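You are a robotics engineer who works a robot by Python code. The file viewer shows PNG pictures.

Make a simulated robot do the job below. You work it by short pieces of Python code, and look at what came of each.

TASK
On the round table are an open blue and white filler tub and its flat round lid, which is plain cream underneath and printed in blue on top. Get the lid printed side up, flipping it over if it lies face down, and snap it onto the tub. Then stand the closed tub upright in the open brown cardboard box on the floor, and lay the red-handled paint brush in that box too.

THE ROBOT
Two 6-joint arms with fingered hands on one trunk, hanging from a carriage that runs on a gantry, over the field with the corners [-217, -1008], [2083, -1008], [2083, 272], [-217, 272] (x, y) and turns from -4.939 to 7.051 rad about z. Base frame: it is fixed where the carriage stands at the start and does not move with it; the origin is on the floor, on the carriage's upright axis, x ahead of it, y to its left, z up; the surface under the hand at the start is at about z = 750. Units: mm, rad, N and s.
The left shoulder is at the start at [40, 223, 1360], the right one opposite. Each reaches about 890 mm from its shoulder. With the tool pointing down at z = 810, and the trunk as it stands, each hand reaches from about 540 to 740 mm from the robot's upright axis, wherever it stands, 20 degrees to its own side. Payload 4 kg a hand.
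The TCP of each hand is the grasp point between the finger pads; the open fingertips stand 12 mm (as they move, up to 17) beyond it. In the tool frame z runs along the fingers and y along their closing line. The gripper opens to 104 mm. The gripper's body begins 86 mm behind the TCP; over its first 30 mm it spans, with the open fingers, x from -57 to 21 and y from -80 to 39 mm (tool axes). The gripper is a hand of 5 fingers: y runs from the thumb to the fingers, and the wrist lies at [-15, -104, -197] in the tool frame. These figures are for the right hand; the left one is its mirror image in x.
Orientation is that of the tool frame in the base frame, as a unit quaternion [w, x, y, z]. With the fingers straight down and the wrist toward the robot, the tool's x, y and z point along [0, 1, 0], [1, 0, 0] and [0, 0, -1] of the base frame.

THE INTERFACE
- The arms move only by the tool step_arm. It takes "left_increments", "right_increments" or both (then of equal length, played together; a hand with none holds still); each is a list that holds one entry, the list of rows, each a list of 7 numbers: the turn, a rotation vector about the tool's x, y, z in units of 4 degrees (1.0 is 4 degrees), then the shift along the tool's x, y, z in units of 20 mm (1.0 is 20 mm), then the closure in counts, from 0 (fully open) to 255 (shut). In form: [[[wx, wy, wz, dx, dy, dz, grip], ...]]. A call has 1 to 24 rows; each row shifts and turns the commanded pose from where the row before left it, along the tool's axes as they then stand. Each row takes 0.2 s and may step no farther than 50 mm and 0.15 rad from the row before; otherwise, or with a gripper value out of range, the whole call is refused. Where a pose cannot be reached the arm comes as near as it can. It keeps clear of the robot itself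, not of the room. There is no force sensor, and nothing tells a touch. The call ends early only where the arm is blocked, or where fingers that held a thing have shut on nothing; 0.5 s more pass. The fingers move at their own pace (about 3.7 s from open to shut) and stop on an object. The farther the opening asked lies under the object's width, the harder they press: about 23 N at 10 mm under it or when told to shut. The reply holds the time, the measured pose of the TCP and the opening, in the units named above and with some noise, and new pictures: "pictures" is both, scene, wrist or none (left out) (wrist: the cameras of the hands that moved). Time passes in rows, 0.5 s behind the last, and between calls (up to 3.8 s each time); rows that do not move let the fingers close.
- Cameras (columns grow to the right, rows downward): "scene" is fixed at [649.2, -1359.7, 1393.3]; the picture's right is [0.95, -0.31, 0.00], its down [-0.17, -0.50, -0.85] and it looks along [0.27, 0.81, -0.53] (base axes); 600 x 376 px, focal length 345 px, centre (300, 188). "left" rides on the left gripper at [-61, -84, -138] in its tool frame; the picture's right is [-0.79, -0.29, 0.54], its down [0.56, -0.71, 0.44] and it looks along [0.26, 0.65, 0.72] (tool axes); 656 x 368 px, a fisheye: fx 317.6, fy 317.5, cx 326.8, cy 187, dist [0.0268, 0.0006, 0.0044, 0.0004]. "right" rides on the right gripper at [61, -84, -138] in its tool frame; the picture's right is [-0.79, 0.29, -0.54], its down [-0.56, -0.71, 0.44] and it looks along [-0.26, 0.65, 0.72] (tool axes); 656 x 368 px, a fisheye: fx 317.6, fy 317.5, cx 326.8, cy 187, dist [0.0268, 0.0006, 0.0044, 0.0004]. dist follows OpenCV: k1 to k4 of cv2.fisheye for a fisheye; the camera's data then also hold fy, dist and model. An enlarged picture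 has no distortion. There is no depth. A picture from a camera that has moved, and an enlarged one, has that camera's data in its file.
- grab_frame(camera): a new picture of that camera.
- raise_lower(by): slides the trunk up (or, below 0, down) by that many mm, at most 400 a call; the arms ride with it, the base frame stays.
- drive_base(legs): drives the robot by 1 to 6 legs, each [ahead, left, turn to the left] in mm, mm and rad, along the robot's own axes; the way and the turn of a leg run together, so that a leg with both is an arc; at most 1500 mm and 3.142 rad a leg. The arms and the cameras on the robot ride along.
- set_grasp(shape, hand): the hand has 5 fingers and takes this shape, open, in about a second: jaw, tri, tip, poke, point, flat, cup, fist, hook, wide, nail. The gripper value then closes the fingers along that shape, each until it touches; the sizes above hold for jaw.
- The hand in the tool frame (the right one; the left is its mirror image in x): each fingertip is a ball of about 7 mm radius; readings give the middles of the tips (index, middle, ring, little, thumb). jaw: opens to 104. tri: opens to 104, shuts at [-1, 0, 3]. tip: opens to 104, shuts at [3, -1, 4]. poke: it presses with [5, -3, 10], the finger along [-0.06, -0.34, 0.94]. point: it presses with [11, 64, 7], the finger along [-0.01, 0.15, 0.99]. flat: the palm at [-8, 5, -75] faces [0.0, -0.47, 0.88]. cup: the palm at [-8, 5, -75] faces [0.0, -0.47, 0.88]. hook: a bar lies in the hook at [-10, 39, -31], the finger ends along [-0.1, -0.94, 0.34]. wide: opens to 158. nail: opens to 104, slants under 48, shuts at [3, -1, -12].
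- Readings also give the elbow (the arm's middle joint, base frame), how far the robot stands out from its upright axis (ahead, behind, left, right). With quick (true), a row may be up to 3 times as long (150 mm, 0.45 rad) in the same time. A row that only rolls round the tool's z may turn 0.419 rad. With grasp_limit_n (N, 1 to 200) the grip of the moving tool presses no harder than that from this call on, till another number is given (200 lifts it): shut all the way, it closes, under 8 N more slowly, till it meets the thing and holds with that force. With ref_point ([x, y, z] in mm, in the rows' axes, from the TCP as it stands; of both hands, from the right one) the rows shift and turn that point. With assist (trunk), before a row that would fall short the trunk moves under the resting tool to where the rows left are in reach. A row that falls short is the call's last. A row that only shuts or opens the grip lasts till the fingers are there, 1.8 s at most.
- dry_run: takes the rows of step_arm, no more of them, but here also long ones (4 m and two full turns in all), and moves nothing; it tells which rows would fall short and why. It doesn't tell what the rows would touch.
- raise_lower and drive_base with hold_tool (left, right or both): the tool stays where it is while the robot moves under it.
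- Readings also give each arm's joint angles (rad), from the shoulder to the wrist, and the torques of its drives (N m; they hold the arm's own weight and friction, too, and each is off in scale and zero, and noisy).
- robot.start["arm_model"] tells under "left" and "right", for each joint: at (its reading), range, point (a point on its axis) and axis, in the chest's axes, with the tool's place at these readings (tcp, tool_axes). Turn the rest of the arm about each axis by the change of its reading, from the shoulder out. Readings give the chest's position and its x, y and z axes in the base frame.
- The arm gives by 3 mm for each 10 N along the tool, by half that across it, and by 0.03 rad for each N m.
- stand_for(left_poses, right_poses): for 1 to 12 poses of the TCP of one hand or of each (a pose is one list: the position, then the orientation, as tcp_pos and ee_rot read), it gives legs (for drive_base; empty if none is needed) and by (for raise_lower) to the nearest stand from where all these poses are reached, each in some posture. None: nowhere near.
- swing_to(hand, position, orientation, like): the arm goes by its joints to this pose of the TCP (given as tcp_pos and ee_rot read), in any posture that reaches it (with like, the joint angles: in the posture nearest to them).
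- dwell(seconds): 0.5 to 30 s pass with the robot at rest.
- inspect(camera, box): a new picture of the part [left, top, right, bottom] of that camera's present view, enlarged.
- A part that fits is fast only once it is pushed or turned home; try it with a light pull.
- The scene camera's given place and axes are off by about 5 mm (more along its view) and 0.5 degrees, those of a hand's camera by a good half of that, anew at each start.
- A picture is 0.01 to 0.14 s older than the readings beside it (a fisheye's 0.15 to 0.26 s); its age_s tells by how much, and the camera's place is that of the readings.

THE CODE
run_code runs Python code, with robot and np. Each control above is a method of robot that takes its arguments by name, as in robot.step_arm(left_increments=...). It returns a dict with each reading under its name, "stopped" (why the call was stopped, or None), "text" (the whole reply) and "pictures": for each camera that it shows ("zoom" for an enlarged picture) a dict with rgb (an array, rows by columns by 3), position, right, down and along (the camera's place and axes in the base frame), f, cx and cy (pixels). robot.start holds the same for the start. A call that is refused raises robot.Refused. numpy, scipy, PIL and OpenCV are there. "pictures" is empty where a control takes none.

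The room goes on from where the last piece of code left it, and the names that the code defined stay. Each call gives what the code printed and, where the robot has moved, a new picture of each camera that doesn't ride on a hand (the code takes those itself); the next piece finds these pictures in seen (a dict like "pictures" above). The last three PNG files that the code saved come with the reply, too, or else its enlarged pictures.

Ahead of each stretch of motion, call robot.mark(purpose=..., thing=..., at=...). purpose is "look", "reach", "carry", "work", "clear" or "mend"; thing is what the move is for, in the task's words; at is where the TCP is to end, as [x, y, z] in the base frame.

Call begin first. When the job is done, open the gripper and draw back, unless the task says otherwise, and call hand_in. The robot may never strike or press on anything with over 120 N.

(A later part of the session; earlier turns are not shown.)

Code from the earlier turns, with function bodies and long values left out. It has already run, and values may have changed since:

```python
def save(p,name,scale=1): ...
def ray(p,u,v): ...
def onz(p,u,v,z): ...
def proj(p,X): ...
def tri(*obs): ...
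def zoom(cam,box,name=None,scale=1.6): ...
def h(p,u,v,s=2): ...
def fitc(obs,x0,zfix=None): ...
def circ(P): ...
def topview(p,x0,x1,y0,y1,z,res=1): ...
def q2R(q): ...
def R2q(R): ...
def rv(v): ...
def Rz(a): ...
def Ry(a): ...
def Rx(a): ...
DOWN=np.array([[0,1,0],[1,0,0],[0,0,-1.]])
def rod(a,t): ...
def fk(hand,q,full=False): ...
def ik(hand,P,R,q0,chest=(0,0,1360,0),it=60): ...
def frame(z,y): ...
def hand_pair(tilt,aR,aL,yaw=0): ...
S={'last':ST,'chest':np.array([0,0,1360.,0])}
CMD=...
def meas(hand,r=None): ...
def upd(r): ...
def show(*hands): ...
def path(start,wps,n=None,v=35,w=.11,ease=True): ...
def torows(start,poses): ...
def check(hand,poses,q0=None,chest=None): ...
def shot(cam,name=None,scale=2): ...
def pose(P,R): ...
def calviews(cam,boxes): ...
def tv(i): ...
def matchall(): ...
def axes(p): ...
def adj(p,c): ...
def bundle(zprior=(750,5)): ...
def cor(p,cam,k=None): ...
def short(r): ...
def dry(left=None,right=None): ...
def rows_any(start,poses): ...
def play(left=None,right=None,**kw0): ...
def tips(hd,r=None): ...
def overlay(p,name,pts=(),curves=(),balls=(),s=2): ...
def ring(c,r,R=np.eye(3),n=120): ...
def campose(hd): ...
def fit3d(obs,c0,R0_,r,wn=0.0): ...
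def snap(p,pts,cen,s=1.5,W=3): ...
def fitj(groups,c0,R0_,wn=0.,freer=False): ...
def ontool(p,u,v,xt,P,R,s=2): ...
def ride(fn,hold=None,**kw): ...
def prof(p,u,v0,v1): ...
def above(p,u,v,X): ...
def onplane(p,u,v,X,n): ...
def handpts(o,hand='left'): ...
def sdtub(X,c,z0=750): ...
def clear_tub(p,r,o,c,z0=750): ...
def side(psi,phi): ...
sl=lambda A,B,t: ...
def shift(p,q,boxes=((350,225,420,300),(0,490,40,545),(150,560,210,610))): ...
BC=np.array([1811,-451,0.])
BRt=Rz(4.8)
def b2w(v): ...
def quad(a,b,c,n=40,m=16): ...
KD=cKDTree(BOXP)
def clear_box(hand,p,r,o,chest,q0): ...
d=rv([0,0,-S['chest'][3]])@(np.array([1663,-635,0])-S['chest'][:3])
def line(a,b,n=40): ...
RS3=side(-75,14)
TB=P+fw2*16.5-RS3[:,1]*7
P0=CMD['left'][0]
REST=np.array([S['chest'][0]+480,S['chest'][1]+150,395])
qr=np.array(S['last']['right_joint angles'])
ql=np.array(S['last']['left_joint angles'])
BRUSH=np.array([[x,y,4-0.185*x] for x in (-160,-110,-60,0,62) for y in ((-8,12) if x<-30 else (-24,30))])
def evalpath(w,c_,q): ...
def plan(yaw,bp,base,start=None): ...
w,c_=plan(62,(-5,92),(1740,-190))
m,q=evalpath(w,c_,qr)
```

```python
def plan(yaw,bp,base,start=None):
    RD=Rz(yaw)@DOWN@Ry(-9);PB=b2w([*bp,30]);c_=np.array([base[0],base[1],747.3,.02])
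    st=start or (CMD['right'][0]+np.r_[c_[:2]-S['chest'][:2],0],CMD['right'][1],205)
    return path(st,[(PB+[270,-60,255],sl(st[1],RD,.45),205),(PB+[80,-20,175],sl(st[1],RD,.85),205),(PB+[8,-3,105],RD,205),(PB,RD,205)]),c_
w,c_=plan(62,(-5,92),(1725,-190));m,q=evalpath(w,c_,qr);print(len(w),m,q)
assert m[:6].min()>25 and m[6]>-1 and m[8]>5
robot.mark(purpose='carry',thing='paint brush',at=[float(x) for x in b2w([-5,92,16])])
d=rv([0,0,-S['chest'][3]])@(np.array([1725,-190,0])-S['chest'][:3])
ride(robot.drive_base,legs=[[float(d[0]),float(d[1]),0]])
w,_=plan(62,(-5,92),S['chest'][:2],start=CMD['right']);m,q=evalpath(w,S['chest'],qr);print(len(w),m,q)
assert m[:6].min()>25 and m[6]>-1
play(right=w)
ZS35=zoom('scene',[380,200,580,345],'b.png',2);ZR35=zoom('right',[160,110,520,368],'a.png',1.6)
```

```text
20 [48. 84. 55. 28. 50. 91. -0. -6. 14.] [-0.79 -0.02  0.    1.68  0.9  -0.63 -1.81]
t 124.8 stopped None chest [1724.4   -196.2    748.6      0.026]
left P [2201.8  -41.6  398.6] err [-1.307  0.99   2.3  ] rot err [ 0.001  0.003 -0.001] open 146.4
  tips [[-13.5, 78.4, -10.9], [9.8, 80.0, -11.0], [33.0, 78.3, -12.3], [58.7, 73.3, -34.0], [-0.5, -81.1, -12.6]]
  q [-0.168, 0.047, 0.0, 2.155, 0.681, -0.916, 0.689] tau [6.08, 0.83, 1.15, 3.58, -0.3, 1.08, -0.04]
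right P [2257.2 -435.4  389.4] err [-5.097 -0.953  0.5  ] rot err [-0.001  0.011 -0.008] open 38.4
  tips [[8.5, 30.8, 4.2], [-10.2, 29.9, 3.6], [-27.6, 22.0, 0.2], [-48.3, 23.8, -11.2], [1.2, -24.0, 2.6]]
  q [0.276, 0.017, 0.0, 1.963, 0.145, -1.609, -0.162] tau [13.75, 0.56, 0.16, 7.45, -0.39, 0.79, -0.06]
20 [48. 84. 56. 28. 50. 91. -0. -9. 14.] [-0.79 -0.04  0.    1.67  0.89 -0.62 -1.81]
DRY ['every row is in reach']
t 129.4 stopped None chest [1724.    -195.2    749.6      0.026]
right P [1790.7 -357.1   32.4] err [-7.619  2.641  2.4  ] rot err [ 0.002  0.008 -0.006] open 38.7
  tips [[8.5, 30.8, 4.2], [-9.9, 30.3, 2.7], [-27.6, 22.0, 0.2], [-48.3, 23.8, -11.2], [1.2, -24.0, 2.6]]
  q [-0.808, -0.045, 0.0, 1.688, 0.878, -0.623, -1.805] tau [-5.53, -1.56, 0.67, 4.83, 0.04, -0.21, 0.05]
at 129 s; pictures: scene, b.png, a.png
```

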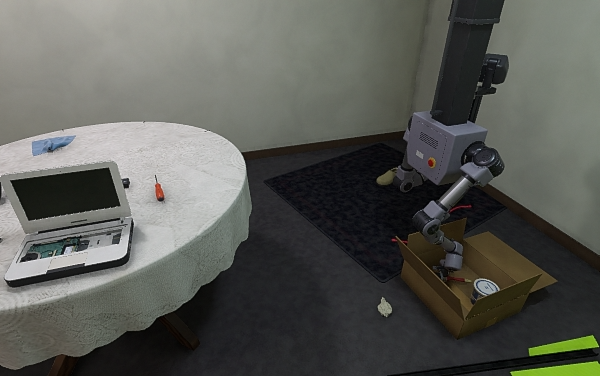

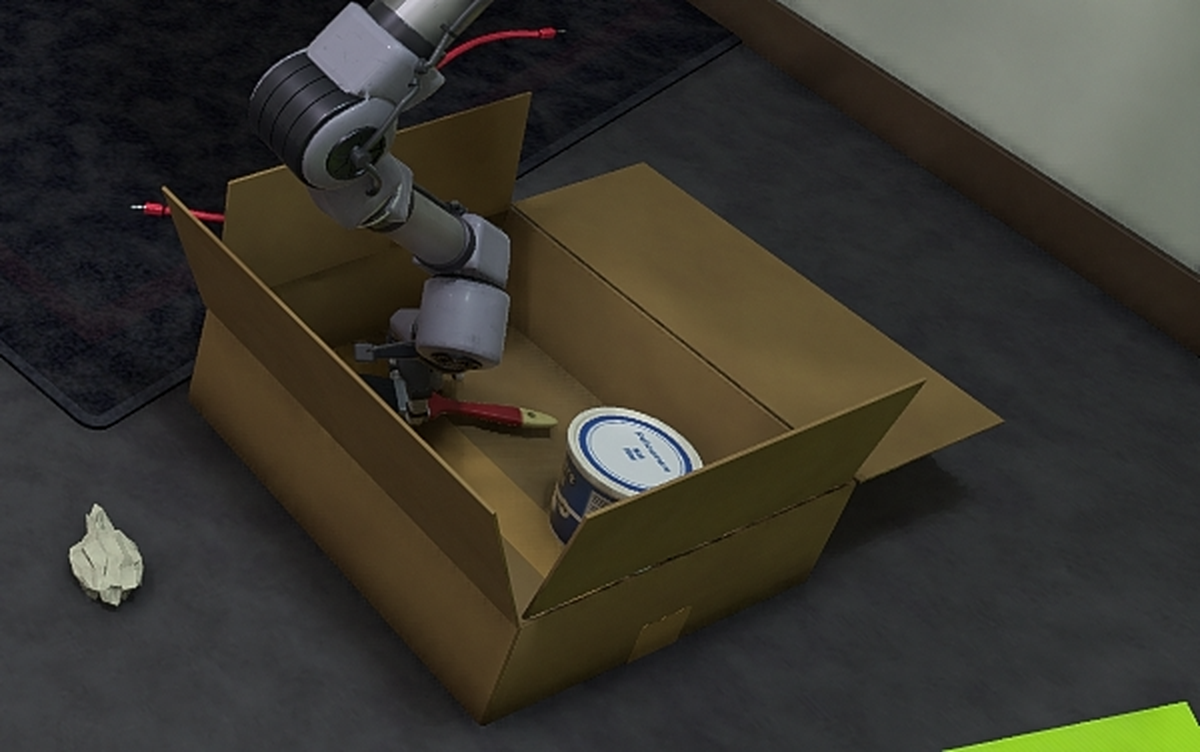

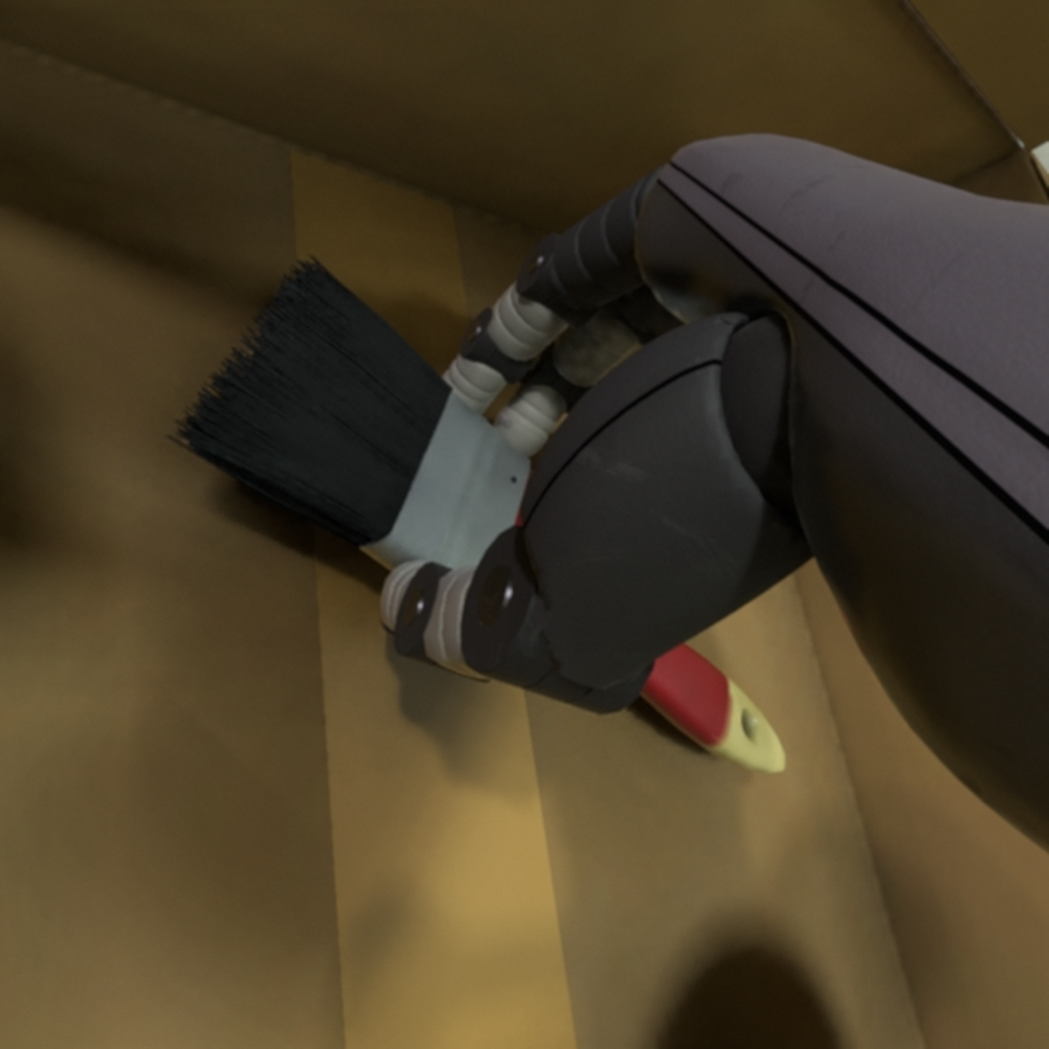

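```python
Pb,Rb,_=CMD['right']
print('hole',tri(h(cor(ZR35,'right'),752,723,1.6),h(cor(ZS35,'scene'),531,414)))
play(right=[(Pb+[0,0,d],Rb,205) for d in (-6,-11,-14.5)]);print(tips('right'))
Pb=CMD['right'][0]
robot.mark(purpose='clear',thing='paint brush',at=[float(x) for x in Pb+[0,0,385]])
play(right=[(Pb,Rb,140),(Pb+[0,0,10],Rb,125),(Pb+[0,0,25],Rb,110)])
for dz in (50,100,150,200,250,300,360):
    P,R=meas('right');cb=clear_box('right',P+[0,0,dz],R,104,S['chest']+[0,0,dz,0],np.array(S['last']['right_joint angles']));assert min(cb['hand'],cb['wrist'],cb['arm'])>20,cb
ride(robot.raise_lower,by=360)
ZS36=zoom('scene',[380,200,580,345],'b.png',2);R36=shot('right','a.png',2);ZT36=zoom('scene',[0,120,200,300],'c.png',2)
```

```text
hole (array([1897.273, -410.593,   32.215]), [0.2570948267721977, 0.2570948267719745])
DRY ['every row is in reach']
t 131.3 stopped None chest [1724.3   -195.2    749.5      0.026]
right P [1792.3 -355.6   17.7] err [-6.019  4.141  2.2  ] rot err [ 0.002  0.008 -0.006] open 38.4
  tips [[8.5, 30.8, 4.2], [-9.9, 30.3, 2.7], [-27.6, 22.0, 0.2], [-48.3, 23.8, -11.2], [1.2, -24.0, 2.6]]
  q [-0.773, -0.038, 0.0, 1.62, 0.92, -0.602, -1.847] tau [-5.49, -1.32, 0.53, 4.64, 0.12, -0.06, -0.01]
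[[1800.062 -324.804   12.235]
 [1815.649 -333.767   16.451]
 [1826.794 -349.196   21.565]
 [1844.188 -356.502   35.91 ]
 [1780.204 -376.349   14.989]]
DRY ['every row is in reach']
t 133.5 stopped None chest [1724.3   -195.3    749.5      0.026]
right P [1790.9 -356.8   42.8] err [-7.419  2.941  2.3  ] rot err [ 0.002  0.008 -0.006] open 90.0
  tips [[10.5, 51.7, 4.1], [-10.1, 52.1, 4.1], [-29.2, 52.0, 0.2], [-53.4, 49.0, -14.9], [-1.1, -52.6, 3.0]]
  q [-0.831, -0.049, 0.0, 1.73, 0.855, -0.639, -1.778] tau [-4.99, -0.49, 0.12, 5.18, 0.13, 0.06, -0.04]
t 138.3 stopped None chest [1724.6   -195.1   1108.5      0.026]
left P [2202.3  -41.8  756.9] err [-0.11  1.29  1.1 ] rot err [ 0.003  0.003 -0.001] open 146.4
  tips [[-13.5, 78.4, -10.9], [9.8, 80.0, -11.0], [33.0, 78.3, -12.3], [58.7, 73.3, -34.0], [-0.5, -81.1, -12.6]]
  q [-0.168, 0.047, 0.0, 2.152, 0.682, -0.913, 0.686] tau [6.49, 0.54, 1.08, 3.92, -0.31, 0.97, 0.02]
right P [1792.4 -357.3  401.8] err [-7.419  2.941  2.3  ] rot err [ 0.002  0.008 -0.006] open 90.0
  tips [[10.5, 51.7, 4.1], [-10.1, 52.1, 4.1], [-29.2, 52.0, 0.2], [-53.9, 49.7, -15.2], [-1.1, -52.6, 3.0]]
  q [-0.826, -0.049, 0.0, 1.724, 0.857, -0.637, -1.78] tau [-5.23, -0.82, -0.23, 5.71, 0.03, -0.17, 0.04]
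at 138 s; pictures: scene, b.png, a.png, c.png
```

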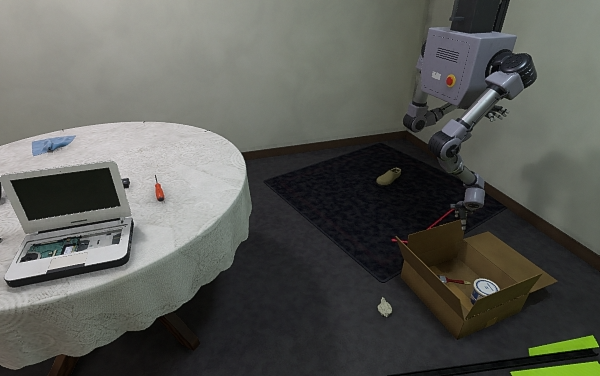

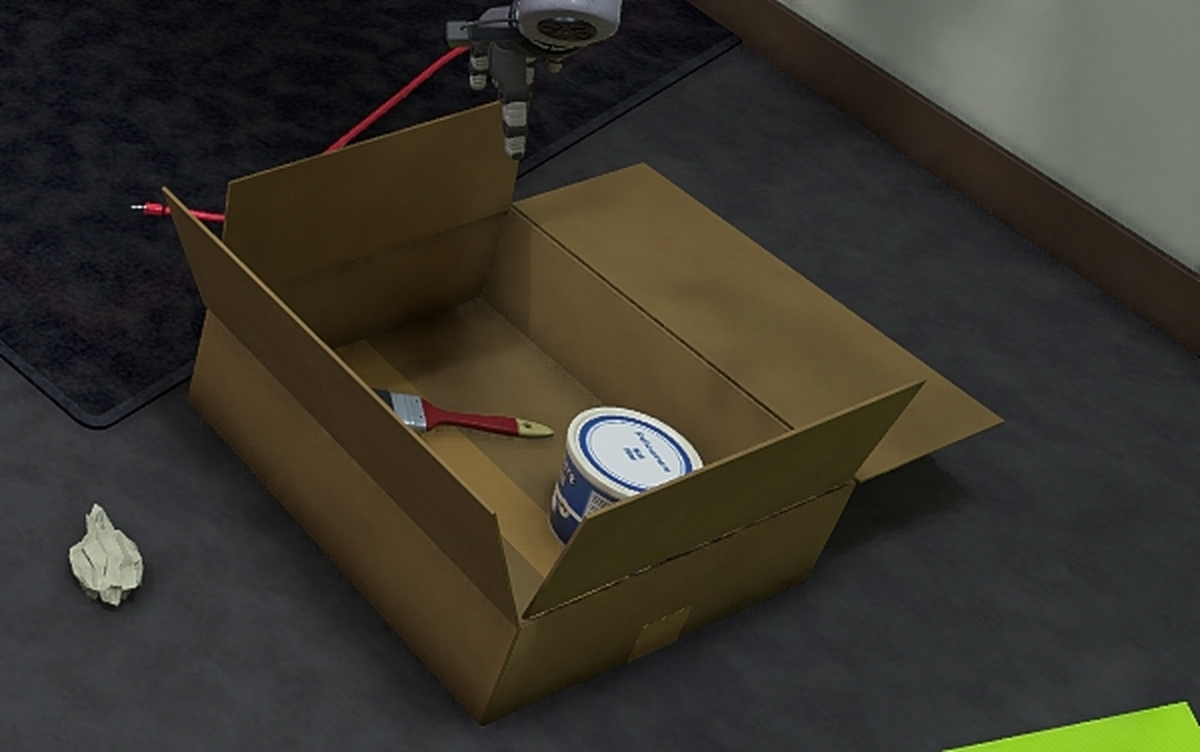

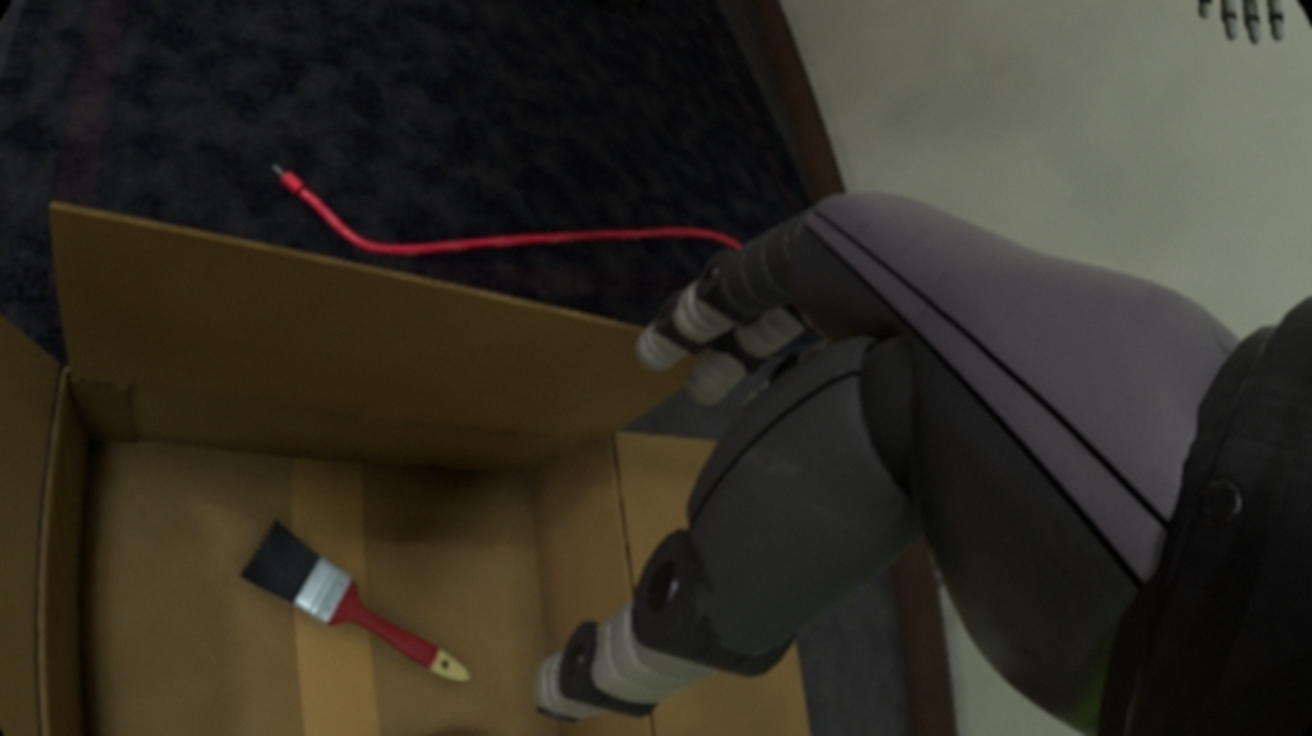

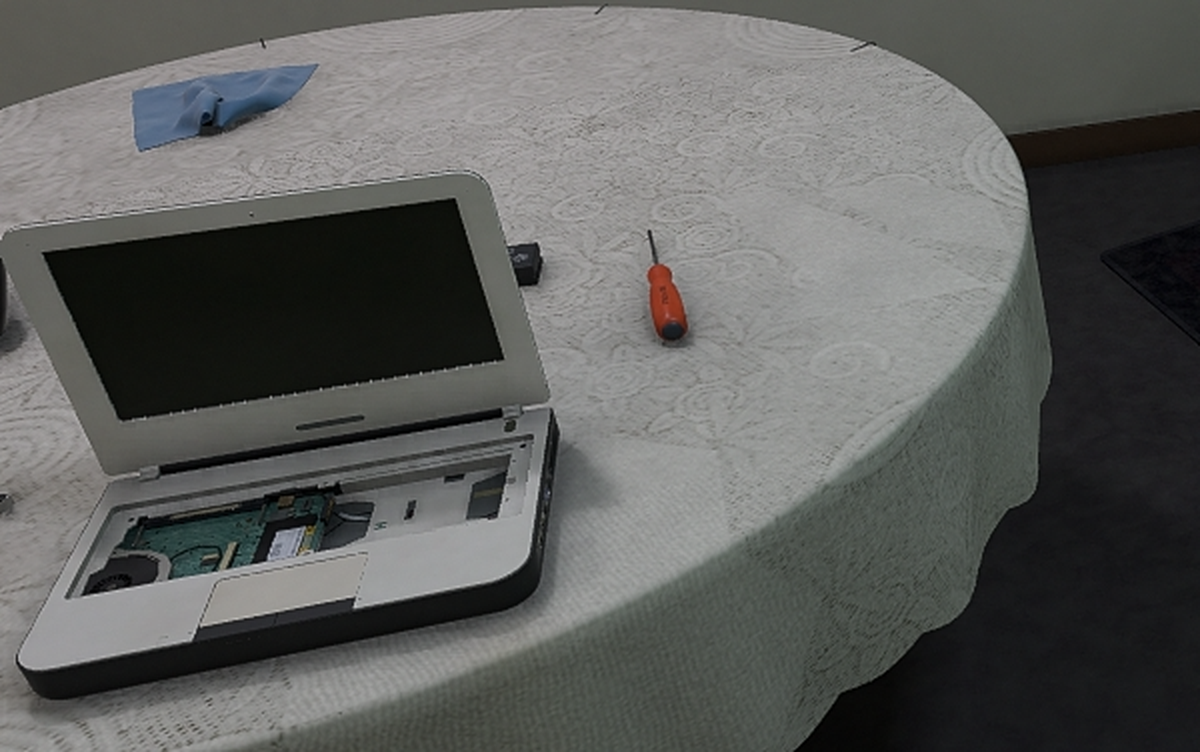

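```python
Ze=zoom('scene',[460,272,510,306]);overlay(cor(Ze,'scene'),'a.png',curves=[ring([TB[0],TB[1],114],57.6),ring([TB[0],TB[1],5],49)])
```

```text
at 138 s; pictures: a.png
```

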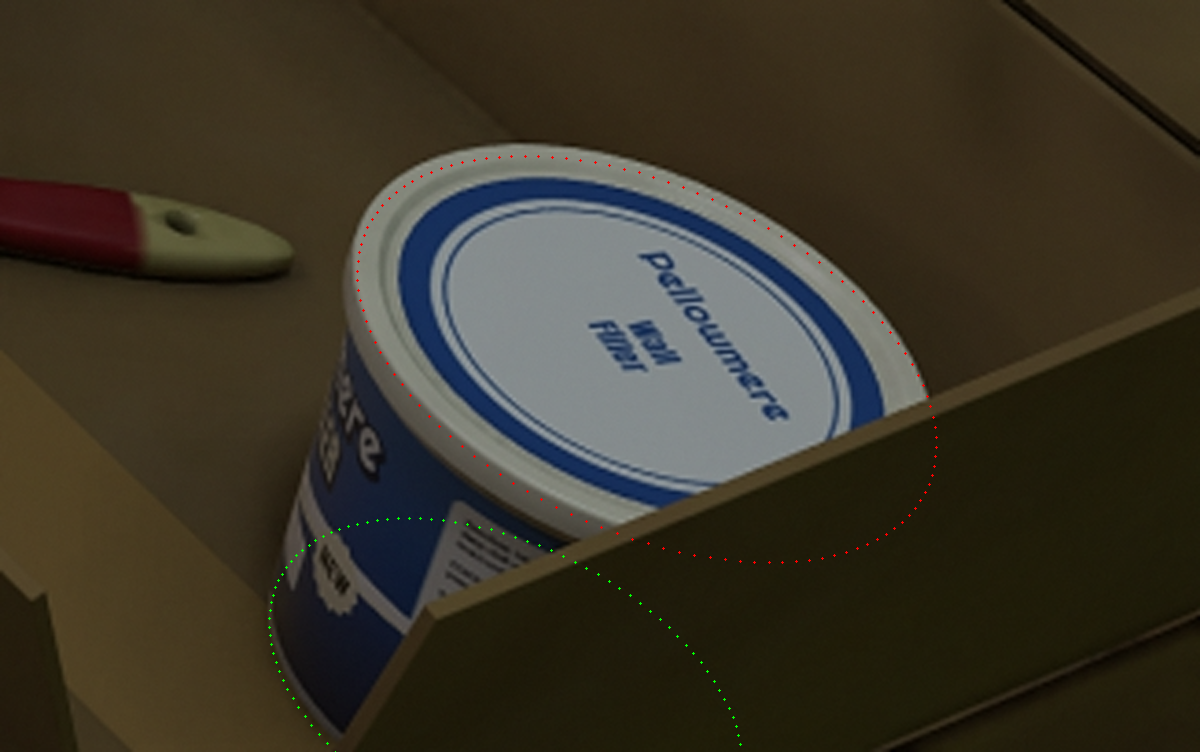

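Request:
hand_in()

```text
Handed in.
```

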